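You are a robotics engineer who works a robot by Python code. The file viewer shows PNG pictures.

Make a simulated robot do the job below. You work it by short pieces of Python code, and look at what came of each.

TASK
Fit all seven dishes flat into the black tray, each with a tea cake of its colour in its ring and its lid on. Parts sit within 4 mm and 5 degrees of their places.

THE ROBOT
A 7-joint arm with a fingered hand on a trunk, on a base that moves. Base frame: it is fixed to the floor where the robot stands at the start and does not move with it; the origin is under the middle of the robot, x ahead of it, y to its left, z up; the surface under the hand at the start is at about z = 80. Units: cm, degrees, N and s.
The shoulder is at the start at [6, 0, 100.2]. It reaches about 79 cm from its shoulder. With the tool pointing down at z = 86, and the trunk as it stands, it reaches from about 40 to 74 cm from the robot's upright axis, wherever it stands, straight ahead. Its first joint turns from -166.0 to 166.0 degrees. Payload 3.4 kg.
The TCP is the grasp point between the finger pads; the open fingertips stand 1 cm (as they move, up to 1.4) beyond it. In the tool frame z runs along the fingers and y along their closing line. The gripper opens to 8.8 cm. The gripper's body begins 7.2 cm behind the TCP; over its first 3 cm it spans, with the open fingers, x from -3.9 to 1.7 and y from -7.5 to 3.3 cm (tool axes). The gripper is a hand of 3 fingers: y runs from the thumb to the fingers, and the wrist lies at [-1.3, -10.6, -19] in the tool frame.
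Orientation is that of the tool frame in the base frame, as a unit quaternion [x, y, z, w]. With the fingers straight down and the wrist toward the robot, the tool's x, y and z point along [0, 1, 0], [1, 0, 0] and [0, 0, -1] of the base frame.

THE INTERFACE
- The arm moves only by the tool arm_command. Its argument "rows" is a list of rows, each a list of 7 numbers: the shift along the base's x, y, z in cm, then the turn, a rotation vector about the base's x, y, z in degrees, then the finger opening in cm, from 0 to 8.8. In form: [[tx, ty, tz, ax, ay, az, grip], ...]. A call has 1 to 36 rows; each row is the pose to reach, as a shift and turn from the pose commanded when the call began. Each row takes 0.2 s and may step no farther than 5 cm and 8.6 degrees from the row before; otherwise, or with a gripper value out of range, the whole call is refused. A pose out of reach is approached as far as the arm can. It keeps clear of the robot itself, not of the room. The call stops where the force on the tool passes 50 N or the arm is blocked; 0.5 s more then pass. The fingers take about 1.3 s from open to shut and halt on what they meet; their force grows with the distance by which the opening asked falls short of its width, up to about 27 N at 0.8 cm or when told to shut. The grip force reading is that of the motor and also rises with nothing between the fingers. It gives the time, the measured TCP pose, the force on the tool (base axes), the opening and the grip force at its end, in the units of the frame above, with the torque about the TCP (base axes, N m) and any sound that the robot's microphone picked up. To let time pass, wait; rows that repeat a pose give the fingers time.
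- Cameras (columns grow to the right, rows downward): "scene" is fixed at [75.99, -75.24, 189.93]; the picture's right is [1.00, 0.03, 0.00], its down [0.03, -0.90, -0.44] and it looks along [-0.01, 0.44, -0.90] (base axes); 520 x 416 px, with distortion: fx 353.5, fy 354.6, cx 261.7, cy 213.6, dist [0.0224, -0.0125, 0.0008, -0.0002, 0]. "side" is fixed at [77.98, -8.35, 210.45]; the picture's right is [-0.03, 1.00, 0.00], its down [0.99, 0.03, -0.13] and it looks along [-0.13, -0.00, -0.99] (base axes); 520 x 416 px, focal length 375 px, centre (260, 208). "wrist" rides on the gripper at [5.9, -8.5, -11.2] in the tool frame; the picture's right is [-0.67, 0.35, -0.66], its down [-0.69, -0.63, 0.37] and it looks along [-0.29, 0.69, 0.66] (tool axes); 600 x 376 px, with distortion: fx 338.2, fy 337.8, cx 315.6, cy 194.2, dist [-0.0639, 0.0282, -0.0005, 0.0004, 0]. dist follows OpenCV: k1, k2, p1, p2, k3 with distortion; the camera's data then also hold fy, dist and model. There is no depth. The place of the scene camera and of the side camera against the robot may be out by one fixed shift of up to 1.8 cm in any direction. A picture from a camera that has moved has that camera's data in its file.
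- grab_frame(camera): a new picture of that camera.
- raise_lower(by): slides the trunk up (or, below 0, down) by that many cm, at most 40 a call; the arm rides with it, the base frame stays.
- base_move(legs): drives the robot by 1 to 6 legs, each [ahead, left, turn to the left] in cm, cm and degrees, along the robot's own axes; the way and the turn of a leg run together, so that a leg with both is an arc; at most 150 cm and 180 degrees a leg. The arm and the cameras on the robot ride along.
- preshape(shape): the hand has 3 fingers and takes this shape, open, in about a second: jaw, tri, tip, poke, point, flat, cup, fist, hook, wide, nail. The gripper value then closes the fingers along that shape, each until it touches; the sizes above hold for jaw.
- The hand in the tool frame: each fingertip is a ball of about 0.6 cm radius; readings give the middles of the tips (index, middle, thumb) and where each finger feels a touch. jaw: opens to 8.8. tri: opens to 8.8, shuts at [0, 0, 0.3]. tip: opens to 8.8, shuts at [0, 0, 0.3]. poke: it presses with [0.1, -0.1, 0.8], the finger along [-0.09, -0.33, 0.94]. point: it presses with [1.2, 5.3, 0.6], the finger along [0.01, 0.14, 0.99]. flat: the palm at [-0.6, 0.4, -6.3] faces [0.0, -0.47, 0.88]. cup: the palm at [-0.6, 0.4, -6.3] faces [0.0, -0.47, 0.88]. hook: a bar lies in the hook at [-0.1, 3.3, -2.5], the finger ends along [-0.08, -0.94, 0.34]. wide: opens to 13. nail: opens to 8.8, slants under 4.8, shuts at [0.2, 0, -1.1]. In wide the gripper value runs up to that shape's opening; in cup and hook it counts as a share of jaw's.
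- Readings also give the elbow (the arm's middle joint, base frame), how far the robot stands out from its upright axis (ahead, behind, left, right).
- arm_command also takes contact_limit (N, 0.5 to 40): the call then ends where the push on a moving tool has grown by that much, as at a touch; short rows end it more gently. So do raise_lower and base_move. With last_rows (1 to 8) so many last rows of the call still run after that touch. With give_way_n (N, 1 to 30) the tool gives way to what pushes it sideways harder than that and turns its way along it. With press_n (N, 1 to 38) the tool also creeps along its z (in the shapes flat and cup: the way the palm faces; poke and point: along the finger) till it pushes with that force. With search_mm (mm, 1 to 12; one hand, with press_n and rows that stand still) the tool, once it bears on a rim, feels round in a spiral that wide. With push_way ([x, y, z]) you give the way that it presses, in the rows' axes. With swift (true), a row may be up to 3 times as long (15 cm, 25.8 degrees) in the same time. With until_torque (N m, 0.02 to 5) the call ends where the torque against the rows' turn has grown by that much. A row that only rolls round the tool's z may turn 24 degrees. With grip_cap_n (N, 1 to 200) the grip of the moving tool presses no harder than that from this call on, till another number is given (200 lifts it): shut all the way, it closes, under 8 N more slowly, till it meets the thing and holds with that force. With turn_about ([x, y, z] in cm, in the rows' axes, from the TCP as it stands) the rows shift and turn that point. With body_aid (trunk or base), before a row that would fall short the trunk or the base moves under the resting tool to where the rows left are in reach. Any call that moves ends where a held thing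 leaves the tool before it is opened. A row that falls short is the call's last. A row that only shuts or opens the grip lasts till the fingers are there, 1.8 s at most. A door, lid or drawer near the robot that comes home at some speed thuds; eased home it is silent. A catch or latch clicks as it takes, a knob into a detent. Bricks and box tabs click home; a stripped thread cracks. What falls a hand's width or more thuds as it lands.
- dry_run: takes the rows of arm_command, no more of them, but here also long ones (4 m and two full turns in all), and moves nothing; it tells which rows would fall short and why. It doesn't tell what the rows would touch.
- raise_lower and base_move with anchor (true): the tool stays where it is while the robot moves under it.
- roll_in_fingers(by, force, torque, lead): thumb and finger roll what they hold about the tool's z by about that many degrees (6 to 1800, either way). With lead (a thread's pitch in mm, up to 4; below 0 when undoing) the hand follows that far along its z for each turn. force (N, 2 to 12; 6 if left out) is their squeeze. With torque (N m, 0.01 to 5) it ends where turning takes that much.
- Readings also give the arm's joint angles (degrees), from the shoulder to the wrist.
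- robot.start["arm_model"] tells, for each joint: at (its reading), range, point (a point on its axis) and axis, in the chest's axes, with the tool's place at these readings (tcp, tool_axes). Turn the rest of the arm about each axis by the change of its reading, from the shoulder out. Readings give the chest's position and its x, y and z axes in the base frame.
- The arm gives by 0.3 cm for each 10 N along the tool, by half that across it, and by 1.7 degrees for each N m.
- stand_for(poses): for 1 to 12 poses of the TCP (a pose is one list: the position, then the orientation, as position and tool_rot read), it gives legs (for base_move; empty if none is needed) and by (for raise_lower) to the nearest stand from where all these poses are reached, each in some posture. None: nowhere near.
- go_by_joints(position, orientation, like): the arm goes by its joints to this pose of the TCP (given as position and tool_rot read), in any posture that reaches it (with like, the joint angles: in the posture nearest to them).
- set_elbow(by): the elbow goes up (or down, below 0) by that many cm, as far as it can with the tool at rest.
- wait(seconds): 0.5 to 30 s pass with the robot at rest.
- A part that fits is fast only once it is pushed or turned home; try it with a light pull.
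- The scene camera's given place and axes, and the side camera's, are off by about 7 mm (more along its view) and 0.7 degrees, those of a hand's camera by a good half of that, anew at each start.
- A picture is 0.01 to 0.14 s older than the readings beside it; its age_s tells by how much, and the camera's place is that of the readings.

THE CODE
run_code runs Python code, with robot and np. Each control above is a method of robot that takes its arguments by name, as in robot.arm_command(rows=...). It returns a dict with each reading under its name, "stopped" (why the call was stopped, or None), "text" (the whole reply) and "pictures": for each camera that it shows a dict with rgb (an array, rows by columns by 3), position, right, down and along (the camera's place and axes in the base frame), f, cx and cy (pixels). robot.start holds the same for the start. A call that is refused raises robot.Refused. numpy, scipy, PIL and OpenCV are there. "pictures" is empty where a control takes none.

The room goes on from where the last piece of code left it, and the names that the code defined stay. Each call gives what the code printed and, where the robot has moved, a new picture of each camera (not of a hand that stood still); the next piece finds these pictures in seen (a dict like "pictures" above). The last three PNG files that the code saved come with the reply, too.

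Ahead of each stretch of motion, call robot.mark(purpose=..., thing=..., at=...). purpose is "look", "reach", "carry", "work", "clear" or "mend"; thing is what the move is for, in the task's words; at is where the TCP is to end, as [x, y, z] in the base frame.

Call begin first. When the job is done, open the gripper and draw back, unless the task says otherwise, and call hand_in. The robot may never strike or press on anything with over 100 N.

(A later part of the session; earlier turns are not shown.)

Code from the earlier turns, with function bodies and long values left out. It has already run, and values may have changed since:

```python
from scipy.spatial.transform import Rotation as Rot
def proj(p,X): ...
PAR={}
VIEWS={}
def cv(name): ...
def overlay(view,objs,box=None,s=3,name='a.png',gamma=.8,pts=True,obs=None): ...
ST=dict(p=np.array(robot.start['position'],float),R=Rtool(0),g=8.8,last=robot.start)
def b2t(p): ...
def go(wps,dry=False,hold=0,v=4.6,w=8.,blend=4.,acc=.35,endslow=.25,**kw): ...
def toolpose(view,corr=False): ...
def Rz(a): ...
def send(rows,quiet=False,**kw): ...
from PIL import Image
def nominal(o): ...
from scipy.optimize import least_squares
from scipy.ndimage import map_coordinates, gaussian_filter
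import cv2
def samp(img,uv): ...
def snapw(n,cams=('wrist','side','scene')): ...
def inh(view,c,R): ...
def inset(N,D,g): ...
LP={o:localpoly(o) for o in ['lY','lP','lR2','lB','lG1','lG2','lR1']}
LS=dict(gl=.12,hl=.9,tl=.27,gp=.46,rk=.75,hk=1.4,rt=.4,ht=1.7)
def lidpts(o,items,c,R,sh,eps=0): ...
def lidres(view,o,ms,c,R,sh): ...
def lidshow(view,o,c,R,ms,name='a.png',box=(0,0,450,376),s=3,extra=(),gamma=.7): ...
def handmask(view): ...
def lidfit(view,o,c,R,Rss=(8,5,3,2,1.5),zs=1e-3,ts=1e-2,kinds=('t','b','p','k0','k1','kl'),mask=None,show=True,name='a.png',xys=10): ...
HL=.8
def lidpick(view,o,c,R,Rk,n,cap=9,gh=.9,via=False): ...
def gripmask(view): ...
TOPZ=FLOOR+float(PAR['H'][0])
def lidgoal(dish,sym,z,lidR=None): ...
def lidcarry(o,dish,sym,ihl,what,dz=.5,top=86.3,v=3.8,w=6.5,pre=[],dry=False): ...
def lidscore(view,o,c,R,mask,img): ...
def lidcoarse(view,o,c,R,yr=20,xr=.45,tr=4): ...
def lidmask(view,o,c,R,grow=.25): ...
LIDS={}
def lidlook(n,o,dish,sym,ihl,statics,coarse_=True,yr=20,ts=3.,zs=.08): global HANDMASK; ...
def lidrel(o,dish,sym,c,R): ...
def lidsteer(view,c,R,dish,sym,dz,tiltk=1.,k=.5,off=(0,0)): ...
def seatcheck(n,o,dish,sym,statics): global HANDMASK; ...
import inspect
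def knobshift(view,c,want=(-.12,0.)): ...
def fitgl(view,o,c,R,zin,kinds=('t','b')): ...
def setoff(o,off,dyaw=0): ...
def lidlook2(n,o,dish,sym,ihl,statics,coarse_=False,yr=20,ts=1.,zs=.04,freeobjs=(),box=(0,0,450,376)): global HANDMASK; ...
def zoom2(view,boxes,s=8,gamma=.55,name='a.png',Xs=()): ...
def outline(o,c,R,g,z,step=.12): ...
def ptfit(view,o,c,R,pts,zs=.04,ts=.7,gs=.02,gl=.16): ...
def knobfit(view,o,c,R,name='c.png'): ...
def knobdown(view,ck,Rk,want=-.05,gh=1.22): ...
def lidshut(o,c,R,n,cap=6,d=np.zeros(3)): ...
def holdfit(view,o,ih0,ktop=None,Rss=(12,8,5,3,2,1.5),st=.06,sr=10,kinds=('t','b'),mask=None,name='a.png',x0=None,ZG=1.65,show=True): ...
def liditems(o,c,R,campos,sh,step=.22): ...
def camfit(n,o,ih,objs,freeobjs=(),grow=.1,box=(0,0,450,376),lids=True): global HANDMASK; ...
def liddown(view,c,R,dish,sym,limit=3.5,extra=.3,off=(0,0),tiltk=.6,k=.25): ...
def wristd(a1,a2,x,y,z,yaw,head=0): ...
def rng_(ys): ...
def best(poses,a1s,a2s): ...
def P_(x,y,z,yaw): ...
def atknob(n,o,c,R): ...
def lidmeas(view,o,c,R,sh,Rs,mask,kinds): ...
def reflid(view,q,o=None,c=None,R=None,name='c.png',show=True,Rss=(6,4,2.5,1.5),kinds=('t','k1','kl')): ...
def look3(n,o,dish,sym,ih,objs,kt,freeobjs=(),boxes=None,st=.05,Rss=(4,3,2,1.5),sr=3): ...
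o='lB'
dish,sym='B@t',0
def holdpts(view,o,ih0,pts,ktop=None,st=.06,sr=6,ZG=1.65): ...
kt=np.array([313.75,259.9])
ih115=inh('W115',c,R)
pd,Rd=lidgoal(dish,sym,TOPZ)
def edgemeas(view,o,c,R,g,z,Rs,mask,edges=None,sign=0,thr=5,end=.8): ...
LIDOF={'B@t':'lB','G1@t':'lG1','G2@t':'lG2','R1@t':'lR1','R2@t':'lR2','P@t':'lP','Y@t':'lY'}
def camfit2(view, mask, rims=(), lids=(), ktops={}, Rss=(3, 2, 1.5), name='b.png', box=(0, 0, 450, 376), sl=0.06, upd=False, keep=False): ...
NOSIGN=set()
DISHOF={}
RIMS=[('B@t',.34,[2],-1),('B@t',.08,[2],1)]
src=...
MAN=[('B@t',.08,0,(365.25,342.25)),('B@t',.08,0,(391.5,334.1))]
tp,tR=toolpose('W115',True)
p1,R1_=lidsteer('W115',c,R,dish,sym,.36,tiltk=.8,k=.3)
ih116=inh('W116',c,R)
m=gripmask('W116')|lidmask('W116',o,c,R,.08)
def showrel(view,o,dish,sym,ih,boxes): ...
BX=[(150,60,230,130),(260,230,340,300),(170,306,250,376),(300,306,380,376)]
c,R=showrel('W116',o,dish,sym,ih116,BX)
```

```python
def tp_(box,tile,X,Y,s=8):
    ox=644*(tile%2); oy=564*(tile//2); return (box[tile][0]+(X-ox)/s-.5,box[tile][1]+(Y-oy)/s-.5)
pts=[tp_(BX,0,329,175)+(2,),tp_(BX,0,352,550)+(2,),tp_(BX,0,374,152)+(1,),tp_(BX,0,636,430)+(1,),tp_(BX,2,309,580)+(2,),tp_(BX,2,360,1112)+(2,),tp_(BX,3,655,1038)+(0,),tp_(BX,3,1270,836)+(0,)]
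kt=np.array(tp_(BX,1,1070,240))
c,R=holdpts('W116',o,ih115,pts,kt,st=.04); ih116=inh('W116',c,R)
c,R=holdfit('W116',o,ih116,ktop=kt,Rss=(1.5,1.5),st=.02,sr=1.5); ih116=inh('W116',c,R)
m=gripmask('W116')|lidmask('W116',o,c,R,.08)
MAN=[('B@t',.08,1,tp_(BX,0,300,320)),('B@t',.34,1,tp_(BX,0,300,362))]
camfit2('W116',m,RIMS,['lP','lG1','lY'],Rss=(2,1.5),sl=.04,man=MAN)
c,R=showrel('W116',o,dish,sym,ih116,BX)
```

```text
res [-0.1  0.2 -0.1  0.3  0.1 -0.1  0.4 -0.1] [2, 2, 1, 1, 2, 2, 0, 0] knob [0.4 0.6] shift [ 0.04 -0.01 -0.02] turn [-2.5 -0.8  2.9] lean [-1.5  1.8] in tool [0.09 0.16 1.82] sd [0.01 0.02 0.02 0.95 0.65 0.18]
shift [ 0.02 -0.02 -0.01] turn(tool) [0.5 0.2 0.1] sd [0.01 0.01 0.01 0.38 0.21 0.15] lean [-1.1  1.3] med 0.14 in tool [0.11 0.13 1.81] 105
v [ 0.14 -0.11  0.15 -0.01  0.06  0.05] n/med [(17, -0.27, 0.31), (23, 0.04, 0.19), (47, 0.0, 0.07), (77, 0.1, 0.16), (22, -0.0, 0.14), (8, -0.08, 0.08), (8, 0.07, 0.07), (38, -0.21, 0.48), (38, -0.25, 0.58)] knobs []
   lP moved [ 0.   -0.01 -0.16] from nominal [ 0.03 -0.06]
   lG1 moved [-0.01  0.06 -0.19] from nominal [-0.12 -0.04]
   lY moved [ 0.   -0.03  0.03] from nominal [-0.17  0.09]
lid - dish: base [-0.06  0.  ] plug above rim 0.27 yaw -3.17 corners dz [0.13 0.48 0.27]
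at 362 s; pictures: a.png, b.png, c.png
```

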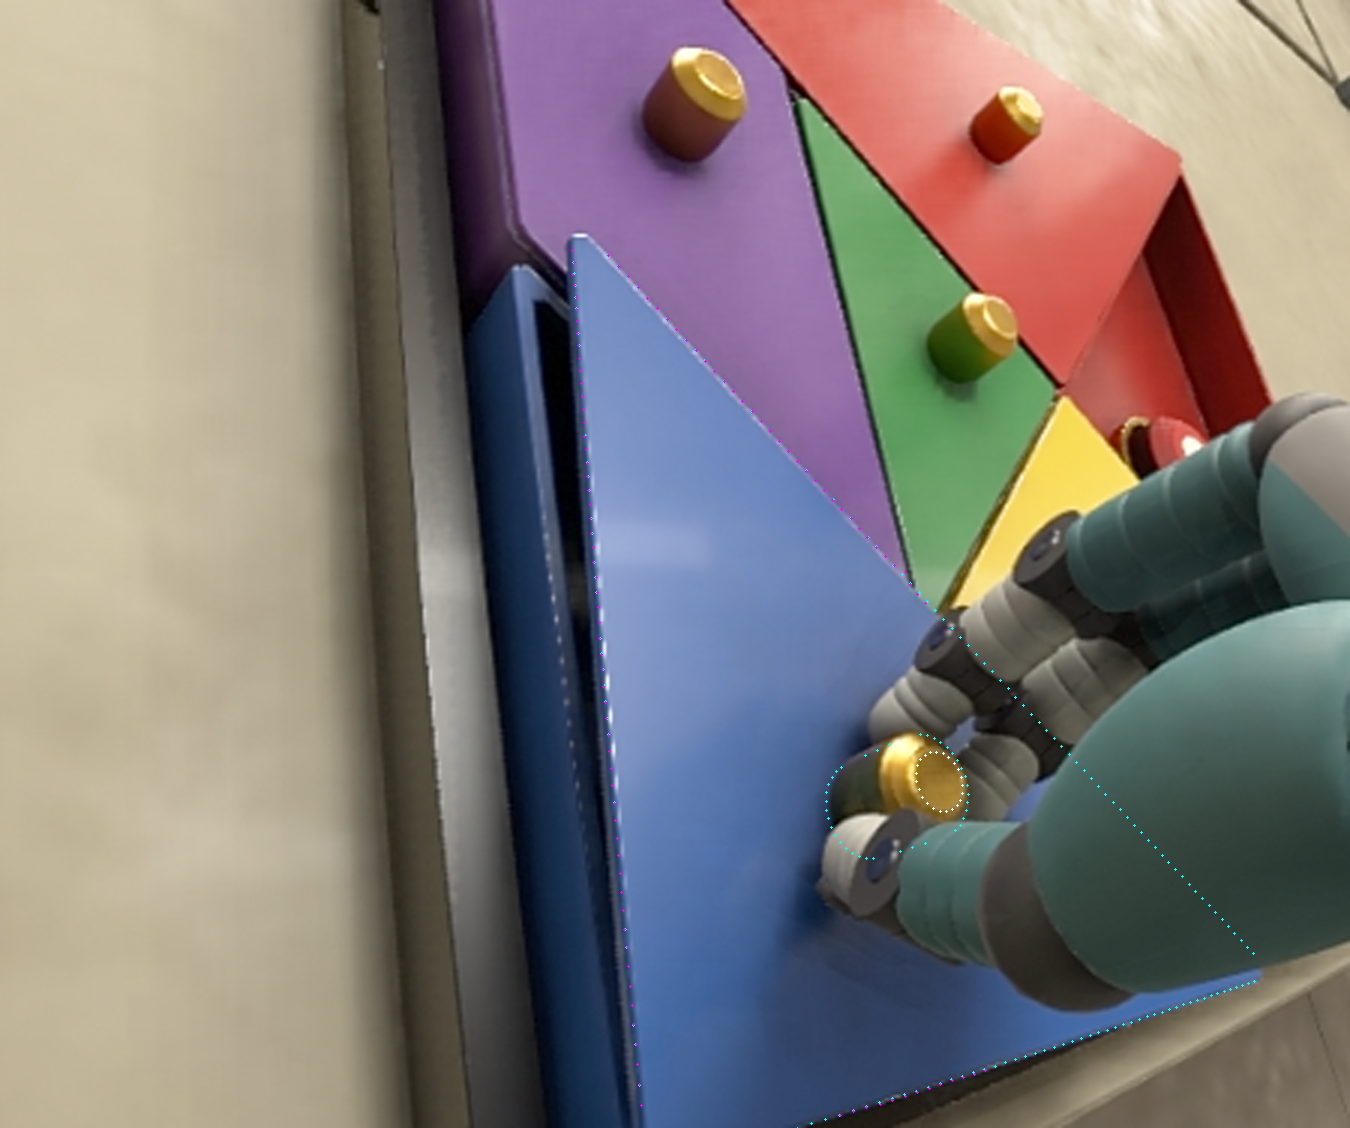

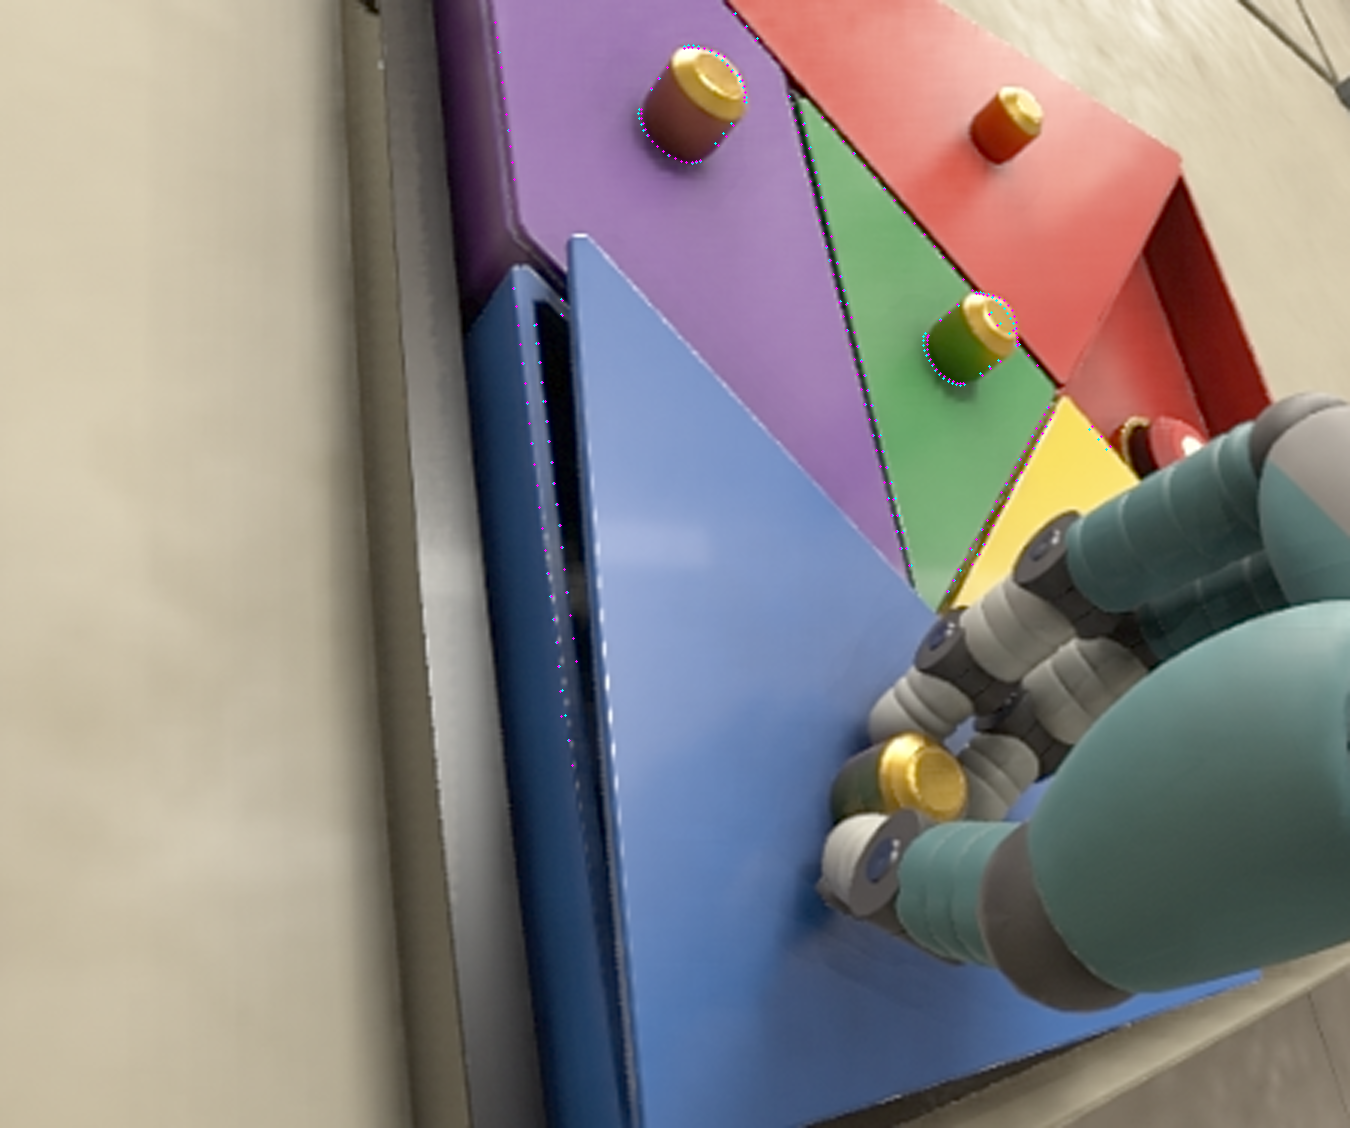

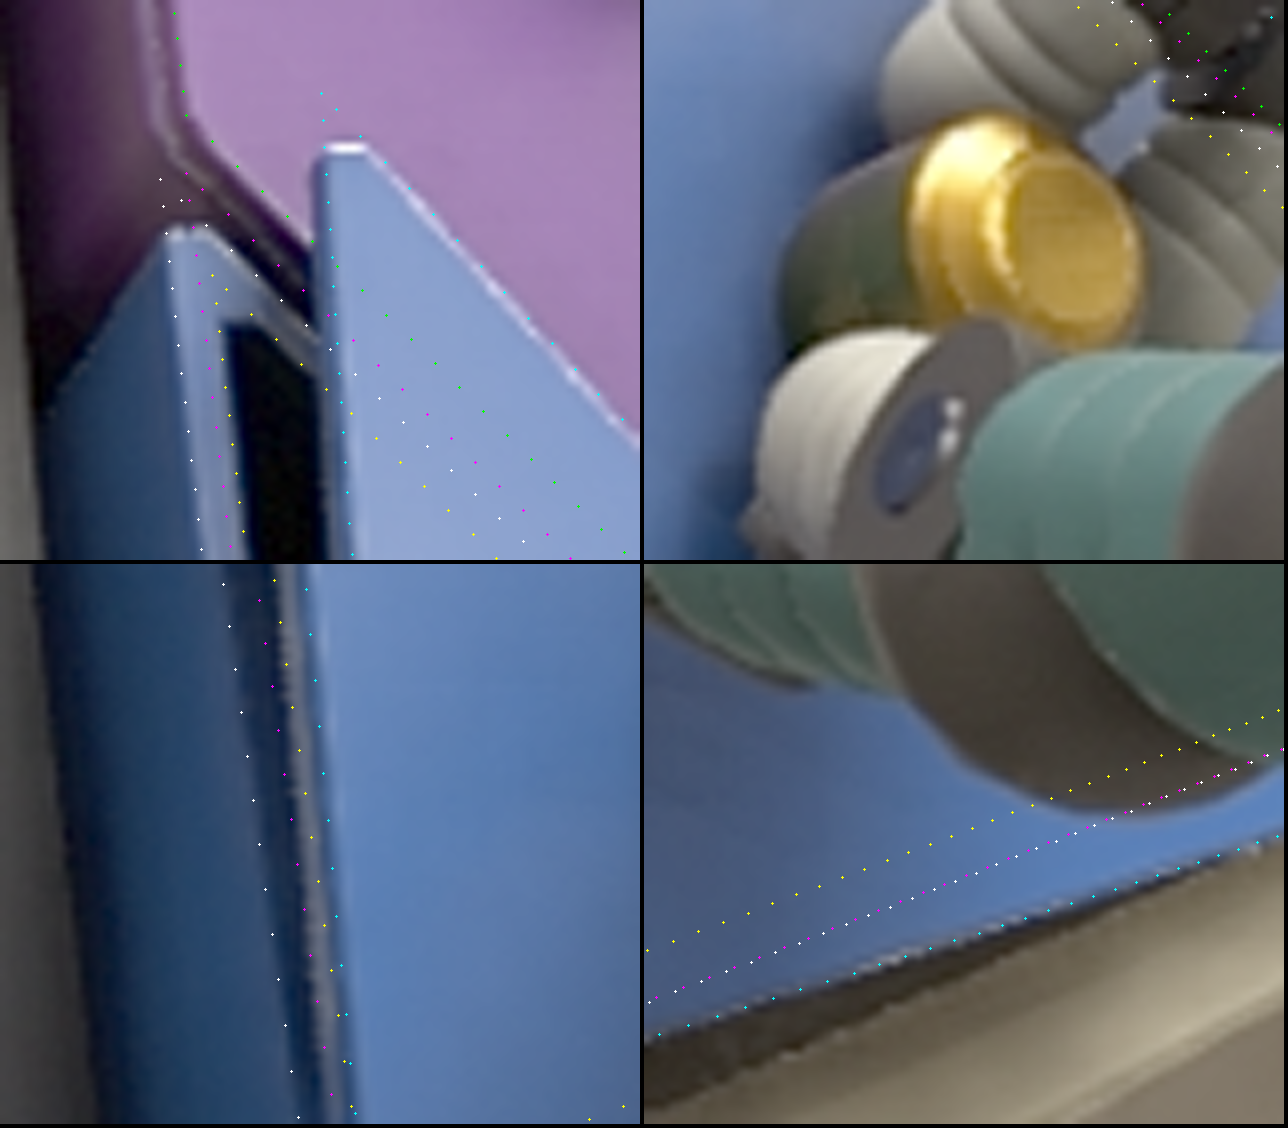

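```python
snapw('117',('wrist',)); d=np.abs(VIEWS['W117']['rgb'].astype(float)-VIEWS['W116']['rgb']).mean(2); print(d.mean(),d.max())
if d.max()<15:
    p1,R1_=lidsteer('W116',c,R,dish,sym,.24,tiltk=.5,k=0); dp=p1-ST['p']; rv=np.degrees(Rot.from_matrix(R1_@ST['R'].T).as_rotvec()); print(dp.round(2),rv.round(2))
    r=send([list(np.r_[dp*f,rv*f,0]) for f in (.08,.25,.5,.75,.92,1)],contact_limit=4)
    snapw('118',('wrist',))
    c,R=holdfit('W118',o,ih116,ktop=kt,Rss=(8,5,3,2,1.5),st=.02,sr=3); ih118=inh('W118',c,R)
    m=gripmask('W118')|lidmask('W118',o,c,R,.08)
    camfit2('W118',m,RIMS,['lP','lG1','lY'],Rss=(6,4,3,2,1.5),sl=.04)
    c,R=showrel('W118',o,dish,sym,ih118,BX)
```

```text
1.1412335022144136 3.833338419596354
[ 0.08 -0.03 -0.03] [0.66 0.58 3.18]
t 363.9 pos [44.93, -7.89, 86.64] F [0.6, -0.3, -0.8] T [0.02, -0.02, 0.01] w 1.01 gf 7.0 tips [[0.43, 1.06, 0.3], [-0.93, 0.85, 0.22], [0.17, -1.1, 0.19]] q [-111.2, 58.6, -65.0, 131.3, 31.6, 26.1, 70.9] trunk 0.1 err [-0.13  0.14 -0.01] [ 0.2  0.  -0. ]
    None {'touch': [[0.34, 0.83, 0.36], [-0.62, 0.61, 0.24], [0.05, -0.68, 0.27]]}
shift [-0.   -0.01 -0.02] turn(tool) [0.7 0.2 0.7] sd [0.01 0.01 0.02 0.37 0.22 0.15] lean [-0.2 -0. ] med 0.14 in tool [0.12 0.1  1.8 ] 105
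v [ 0.12 -0.21  0.31 -0.1   0.11  0.2 ] n/med [(34, 0.09, 0.31), (50, -0.14, 0.15), (71, -0.03, 0.14), (10, -0.16, 0.21), (38, -0.25, 0.51), (38, -0.27, 0.63)] knobs []
   lP moved [ 0.03 -0.1  -0.12] from nominal [ 0.02 -0.16]
   lG1 moved [ 0.03 -0.01 -0.06] from nominal [-0.11 -0.13]
   lY moved [-0.01 -0.04 -0.04] from nominal [-0.19  0.09]
lid - dish: base [ 0.12 -0.04] plug above rim 0.14 yaw -0.57 corners dz [0.13 0.14 0.16]
at 364 s; pictures: scene, wrist, side, a.png, b.png, c.png
```

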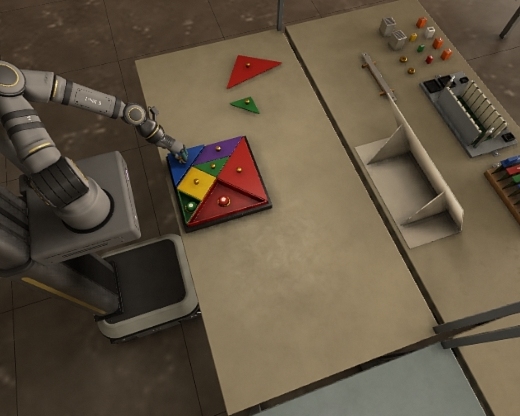

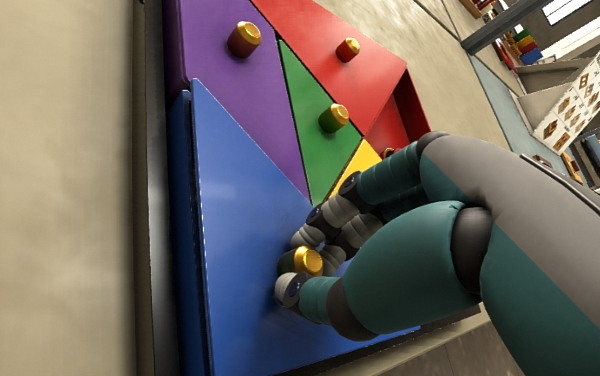

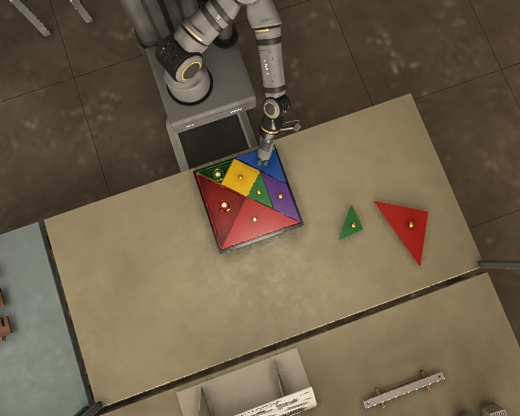

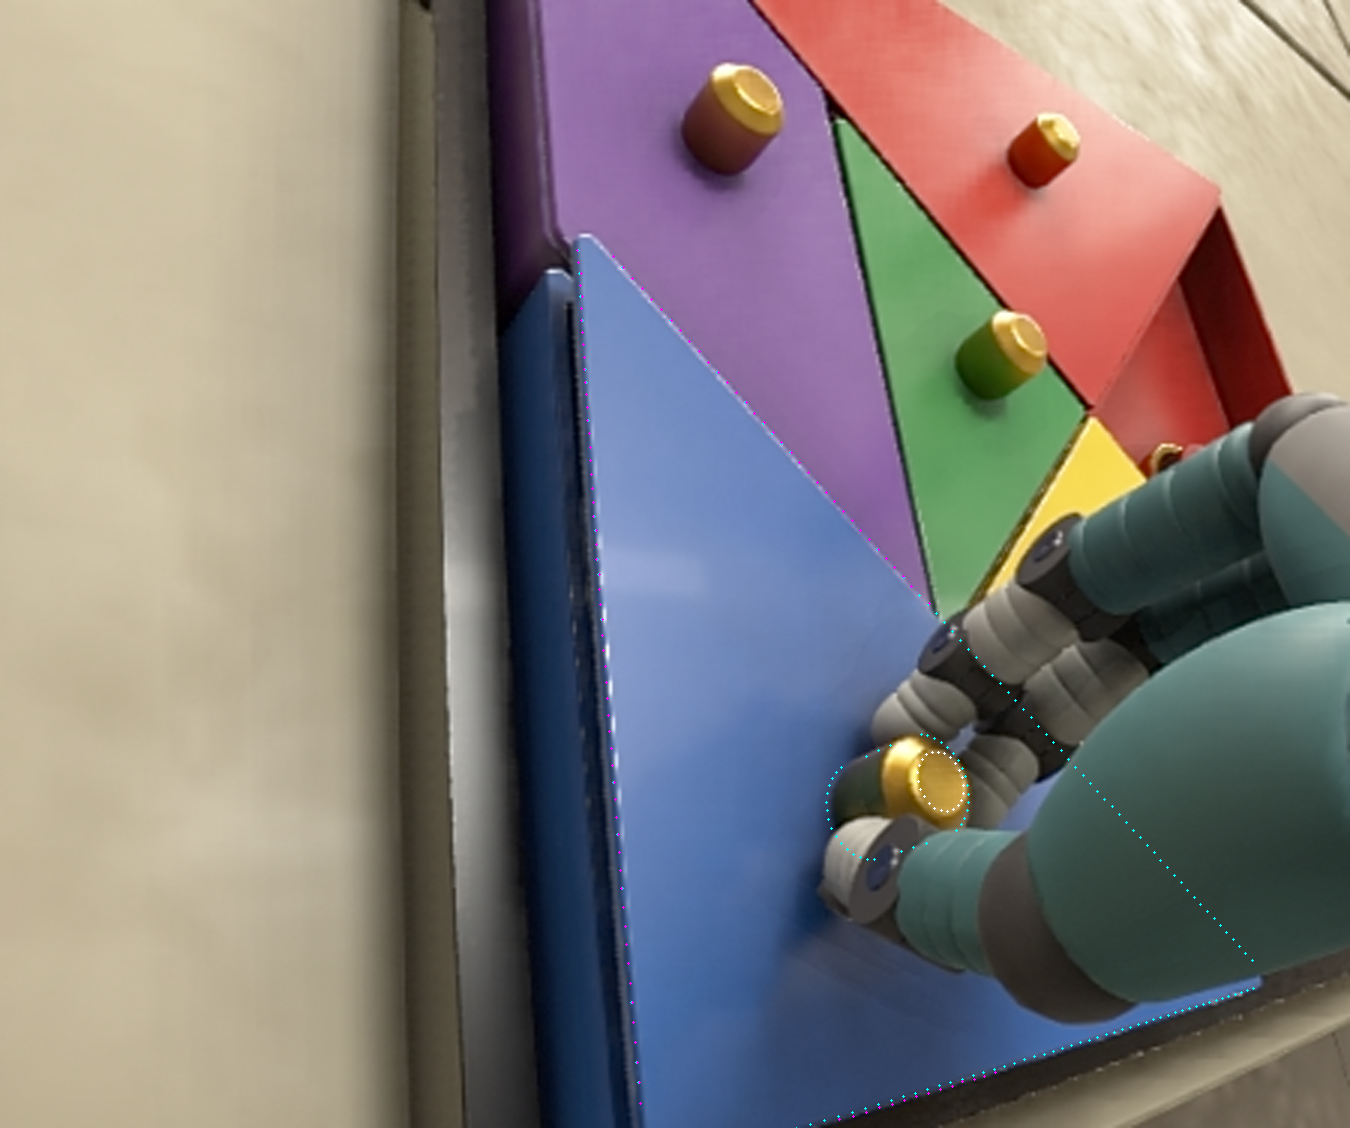

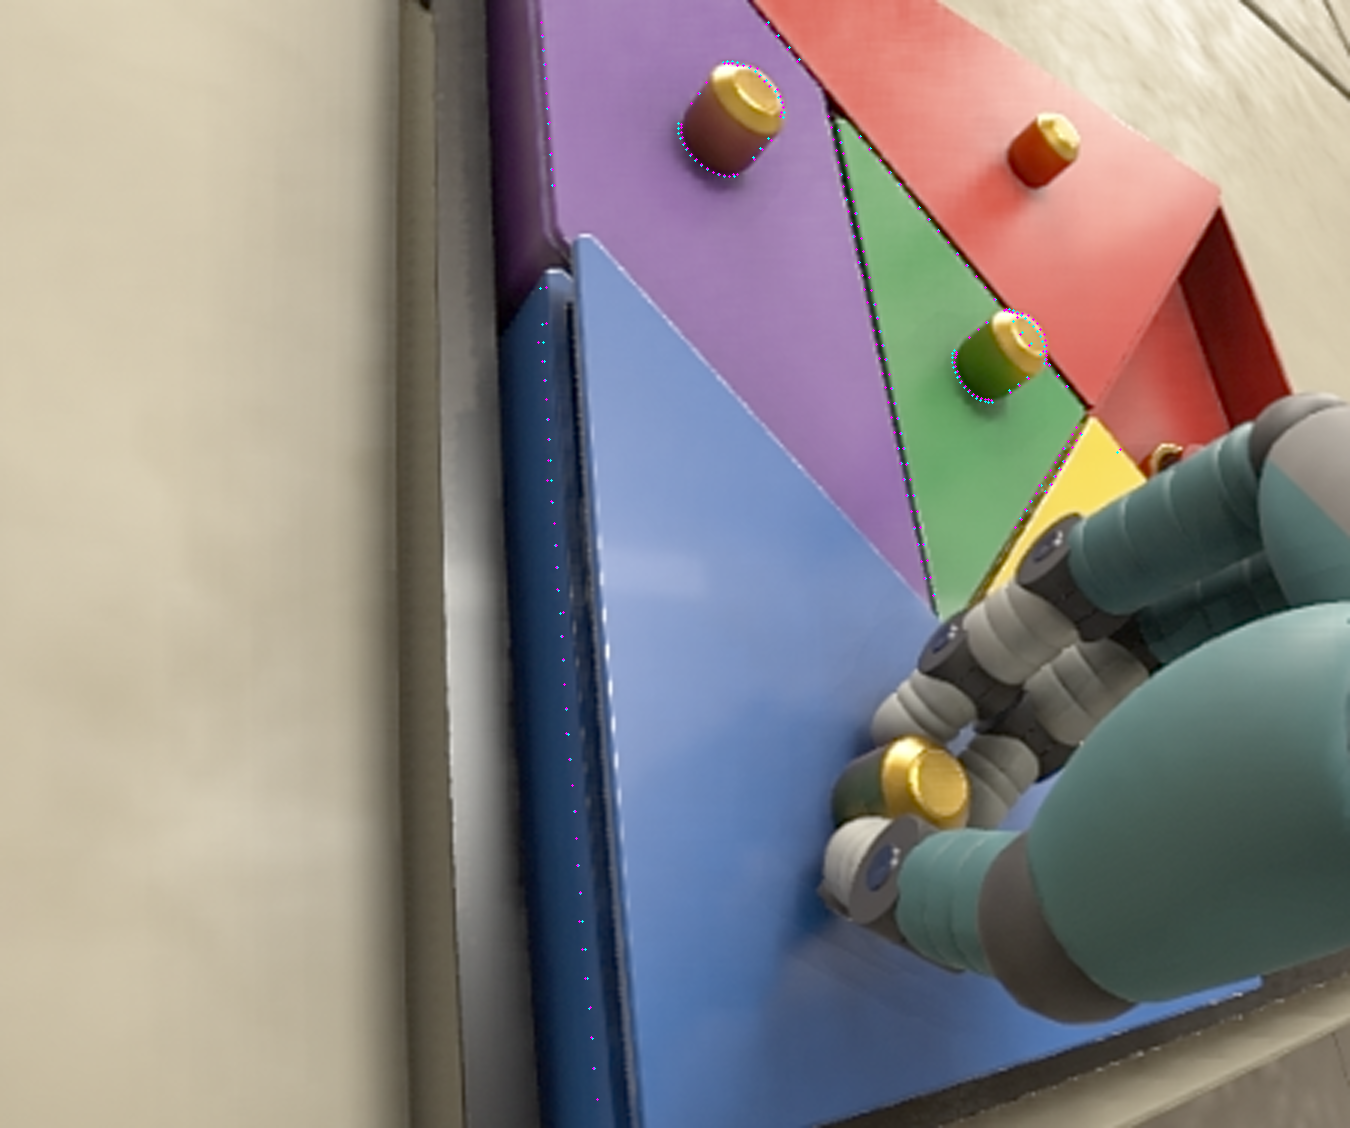

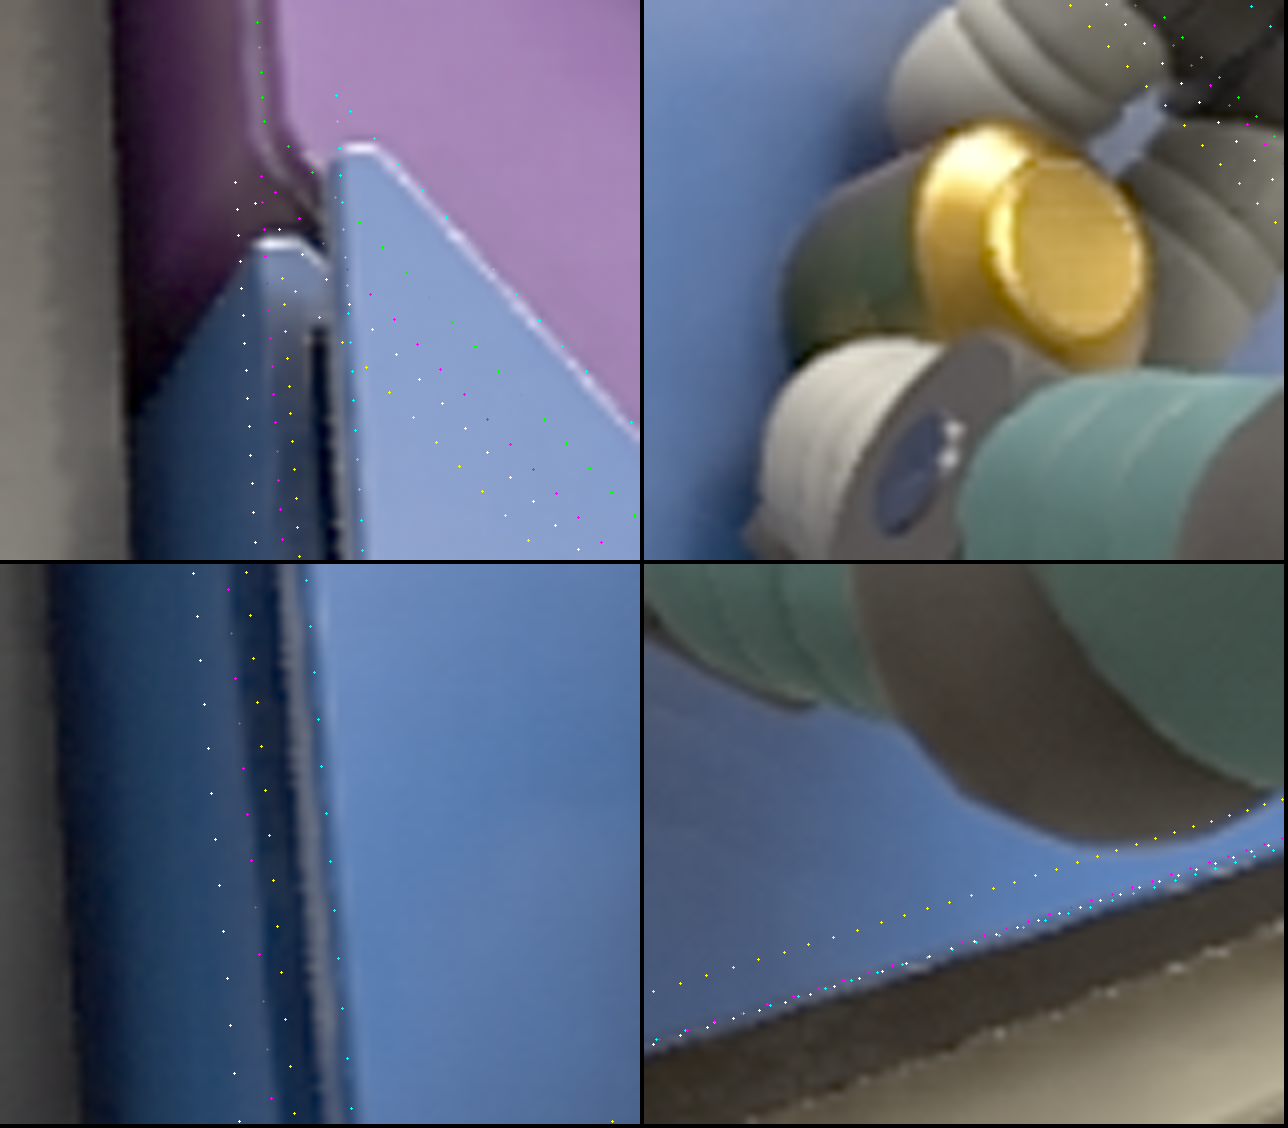

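```python
tp,tR=toolpose('W116',True); m=gripmask('W116')|lidmask('W116',o,tp+tR@ih116[0],tR@ih116[1],.08)
camfit2('W116',m,RIMS,['lP','lG1','lY'],Rss=(1.5,),sl=.04,man=MAN,upd=True)
pts=[tp_(BX,0,343,175)+(2,),tp_(BX,0,364,550)+(2,),tp_(BX,0,388,152)+(1,),tp_(BX,0,636,426)+(1,),tp_(BX,2,311,580)+(2,),tp_(BX,2,358,1112)+(2,),tp_(BX,3,655,1048)+(0,),tp_(BX,3,1270,858)+(0,)]
kt=np.array(tp_(BX,1,1076,248))
c,R=holdpts('W118',o,ih116,pts,kt,st=.03,sr=1.); ih118=inh('W118',c,R)
m=gripmask('W118')|lidmask('W118',o,c,R,.08); PAR['v_W118'][:]=PAR['v_W116']
MAN2=[('B@t',.08,2,tp_(BX,0,260,280)),('B@t',.08,2,tp_(BX,0,274,550)),('B@t',.34,2,tp_(BX,0,310,345)),('B@t',.34,2,tp_(BX,0,319,550)),('B@t',.08,2,tp_(BX,2,224,570)),('B@t',.08,2,tp_(BX,2,268,1110)),('B@t',.08,1,tp_(BX,0,322,262))]
camfit2('W118',m,[],['lP','lG1','lY'],Rss=(4,3,2,1.5),sl=.015,man=MAN2)
c,R=showrel('W118',o,dish,sym,ih118,BX)
```

```text
v [ 0.14 -0.11  0.15 -0.01  0.05  0.04] n/med [(17, -0.26, 0.26), (23, 0.03, 0.19), (47, -0.01, 0.08), (76, 0.07, 0.16), (23, 0.03, 0.14), (8, -0.08, 0.08), (8, 0.06, 0.06), (38, -0.18, 0.45), (38, -0.33, 0.61)] knobs []
   lP moved [ 0.   -0.01 -0.16] from nominal [ 0.03 -0.06]
   lG1 moved [-0.01  0.06 -0.16] from nominal [-0.12 -0.05]
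   lY moved [ 0.   -0.03  0.04] from nominal [-0.17  0.09]
res [ 0.   0.2  0.1  0.1 -0.  -0.2  0.2  0.2] [2, 2, 1, 1, 2, 2, 0, 0] knob [0.2 0.1] shift [-0.03 -0.02 -0.03] turn [0.7 0.2 0.6] lean [-0.1 -0.1] in tool [0.09 0.09 1.79] sd [0.01 0.02 0.02 0.6  0.45 0.14]
v [ 0.04 -0.21  0.16 -0.04  0.08  0.1 ] n/med [(50, -0.04, 0.11), (71, 0.04, 0.12), (11, 0.04, 0.08), (8, 0.01, 0.01), (8, 0.33, 0.33), (8, -0.59, 0.59), (8, 0.04, 0.04), (8, -0.2, 0.2), (8, 0.22, 0.22), (8, -0.07, 0.07), (38, -0.25, 0.39), (38, -0.25, 0.55)] knobs []
   lP moved [ 0.   -0.01 -0.02] from nominal [ 0.03 -0.07]
   lG1 moved [-0.    0.   -0.01] from nominal [-0.12 -0.05]
   lY moved [0. 0. 0.] from nominal [-0.17  0.09]
lid - dish: base [-0.01  0.07] plug above rim 0.20 yaw -0.66 corners dz [0.19 0.18 0.23]
at 364 s; pictures: b.png, c.png
```

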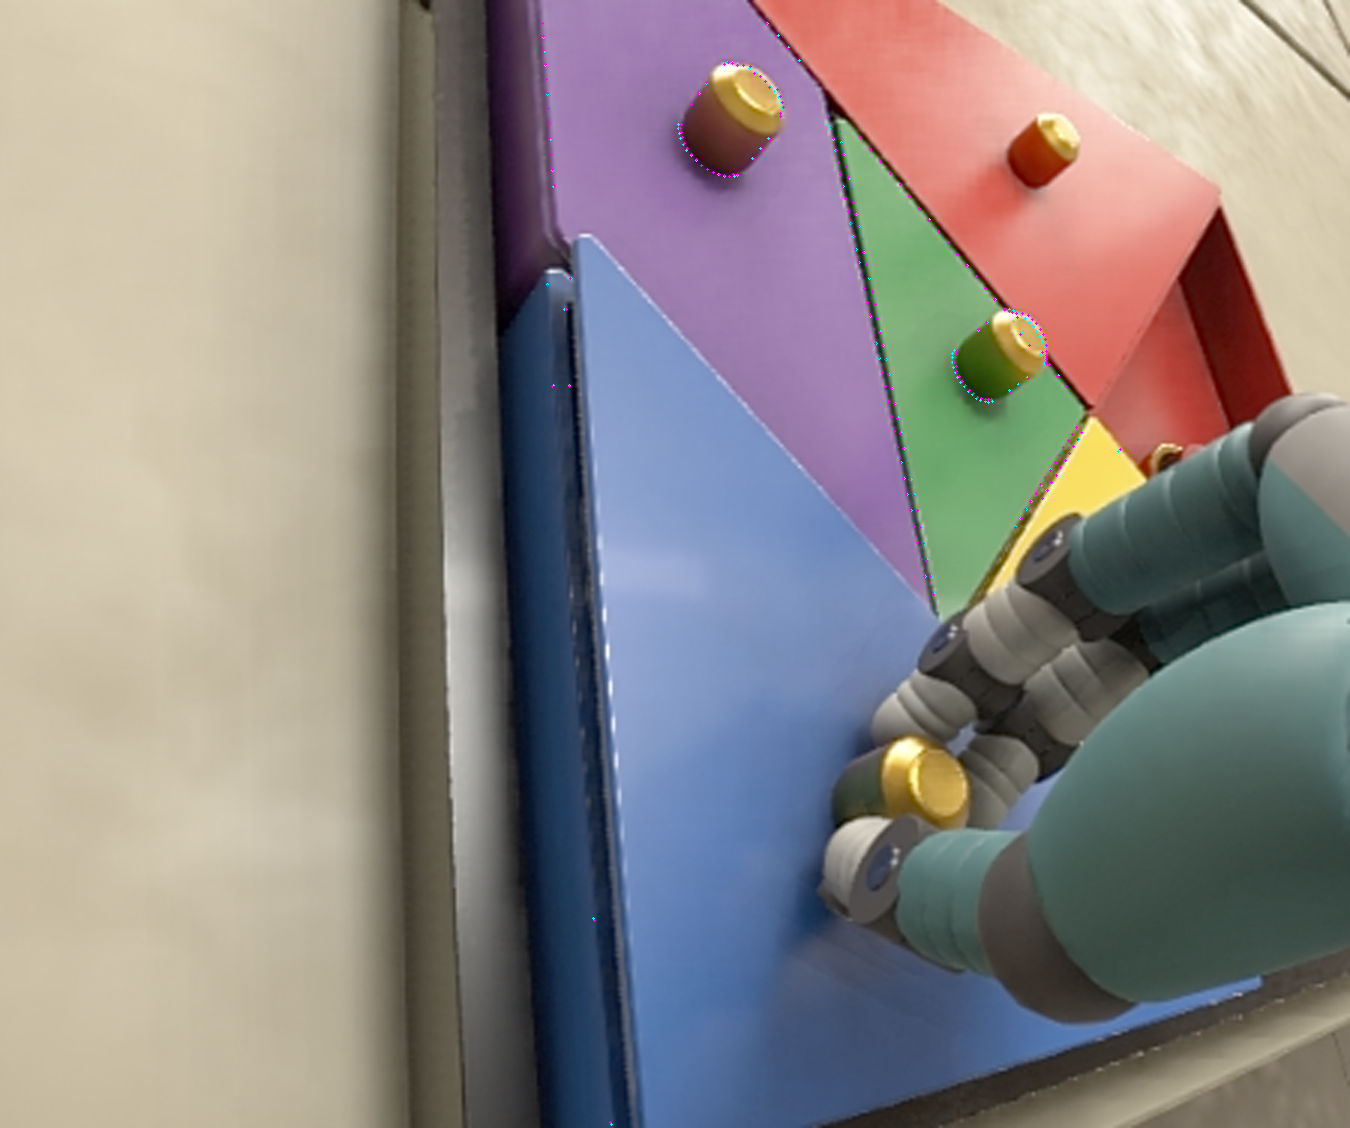

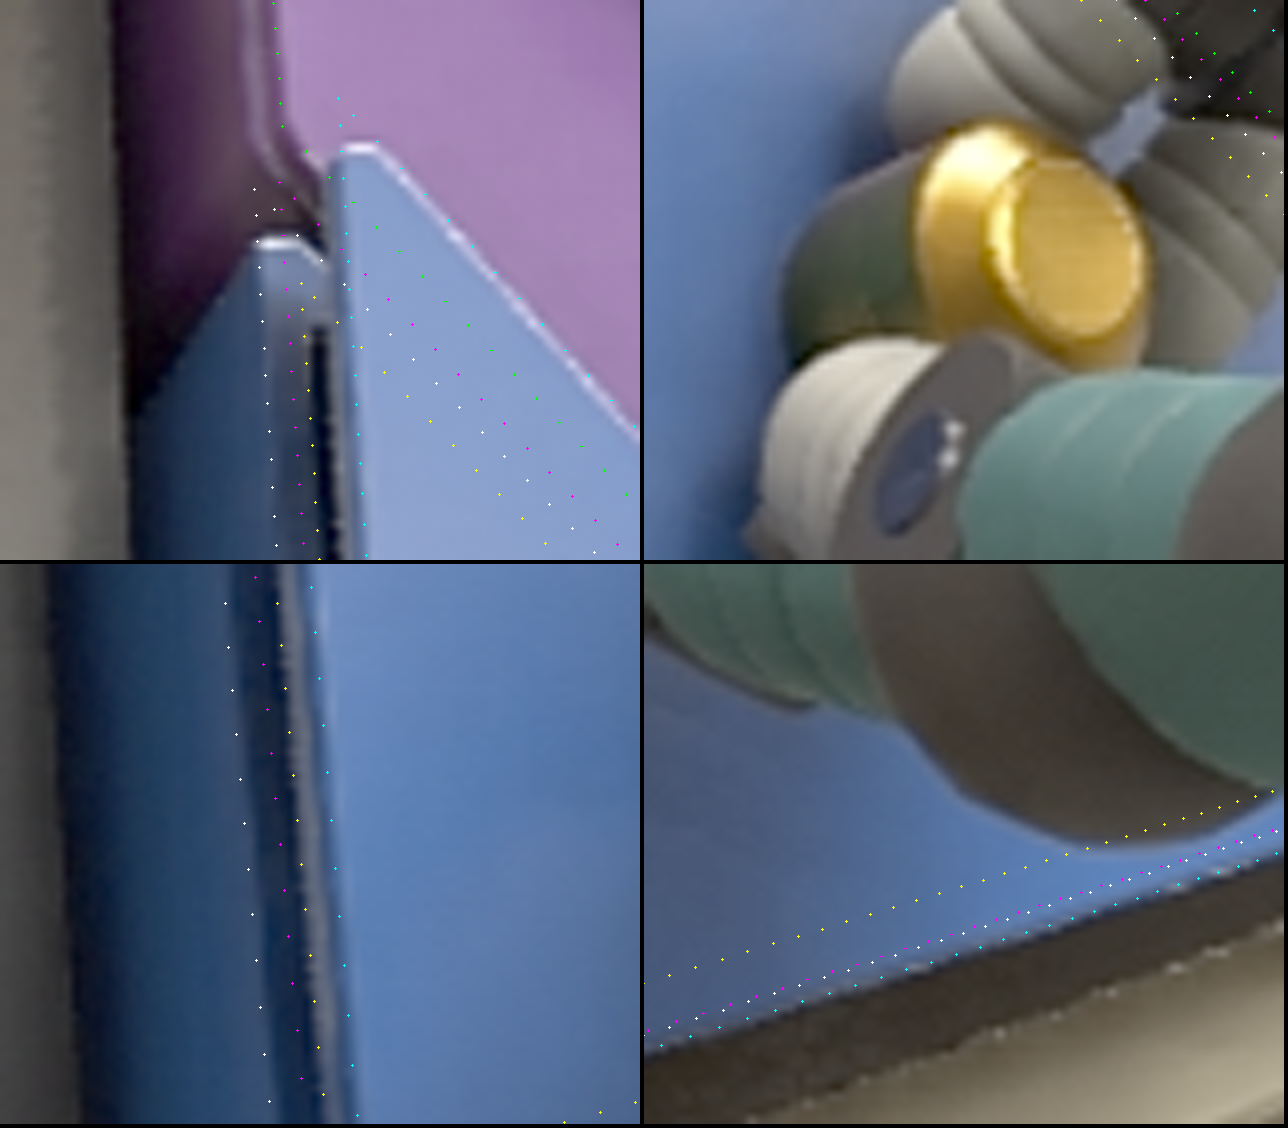

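```python
dp=np.array([-.03,.01,0]); rv=np.array([0,0,.7])
rows=[list(np.r_[dp*.5,rv*.5,0]),list(np.r_[dp,rv,0])]+[list(np.r_[dp+[0,0,-.17*k],rv,0]) for k in range(1,7)]
r=send(rows,contact_limit=3.5)
snapw('119',('wrist',))
c,R=holdfit('W119',o,ih118,Rss=(5,3,2,1.5),st=.02,sr=2); ih119=inh('W119',c,R)
m=gripmask('W119')|lidmask('W119',o,c,R,.08); PAR['v_W119'][:]=PAR['v_W118']
camfit2('W119',m,[],['lP','lG1','lY'],Rss=(6,4,3,2,1.5),sl=.015)
c,R=showrel('W119',o,dish,sym,ih119,BX)
```

```text
t 365.6 pos [45.07, -7.86, 86.38] F [-0.2, -0.6, 0.3] T [-0.02, -0.01, -0.01] w 1.09 gf 6.7 tips [[0.59, 1.2, 0.3], [-0.98, 0.77, 0.23], [-0.01, -1.15, 0.22]] q [-110.9, 58.6, -64.5, 131.3, 31.6, 25.4, 70.7] trunk 0.0 err [0.04 0.16 0.  ] [ 0.  -0.1 -0.3]
    stopped in row 6: the force on the tool changed by as much as was asked; the commanded pose now lies on the row's line, as far along as the tool got {'touch': [[0.39, 0.84, 0.3], [-0.54, 0.57, 0.23], [-0.01, -0.72, 0.19]]}
shift [-0.03  0.01 -0.03] turn(tool) [-0.2  0.1 -3.5] sd [0.01 0.01 0.02 0.35 0.28 0.18] lean [-0.7  0.1] med 0.15 in tool [0.06 0.1  1.76] 103
v [ 0.03 -0.01  0.26  0.01  0.05  0.05] n/med [(52, 0.0, 0.14), (65, 0.08, 0.09), (7, 0.02, 0.07), (38, -0.05, 0.45), (38, -0.32, 0.59)] knobs []
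   lP moved [-0.   -0.01 -0.02] from nominal [ 0.03 -0.07]
   lG1 moved [-0.    0.   -0.01] from nominal [-0.12 -0.05]
   lY moved [0. 0. 0.] from nominal [-0.17  0.09]
lid - dish: base [0.03 0.07] plug above rim -0.02 yaw 3.38 corners dz [-0.07 -0.01  0.04]
at 366 s; pictures: scene, wrist, side, a.png, b.png, c.png
```

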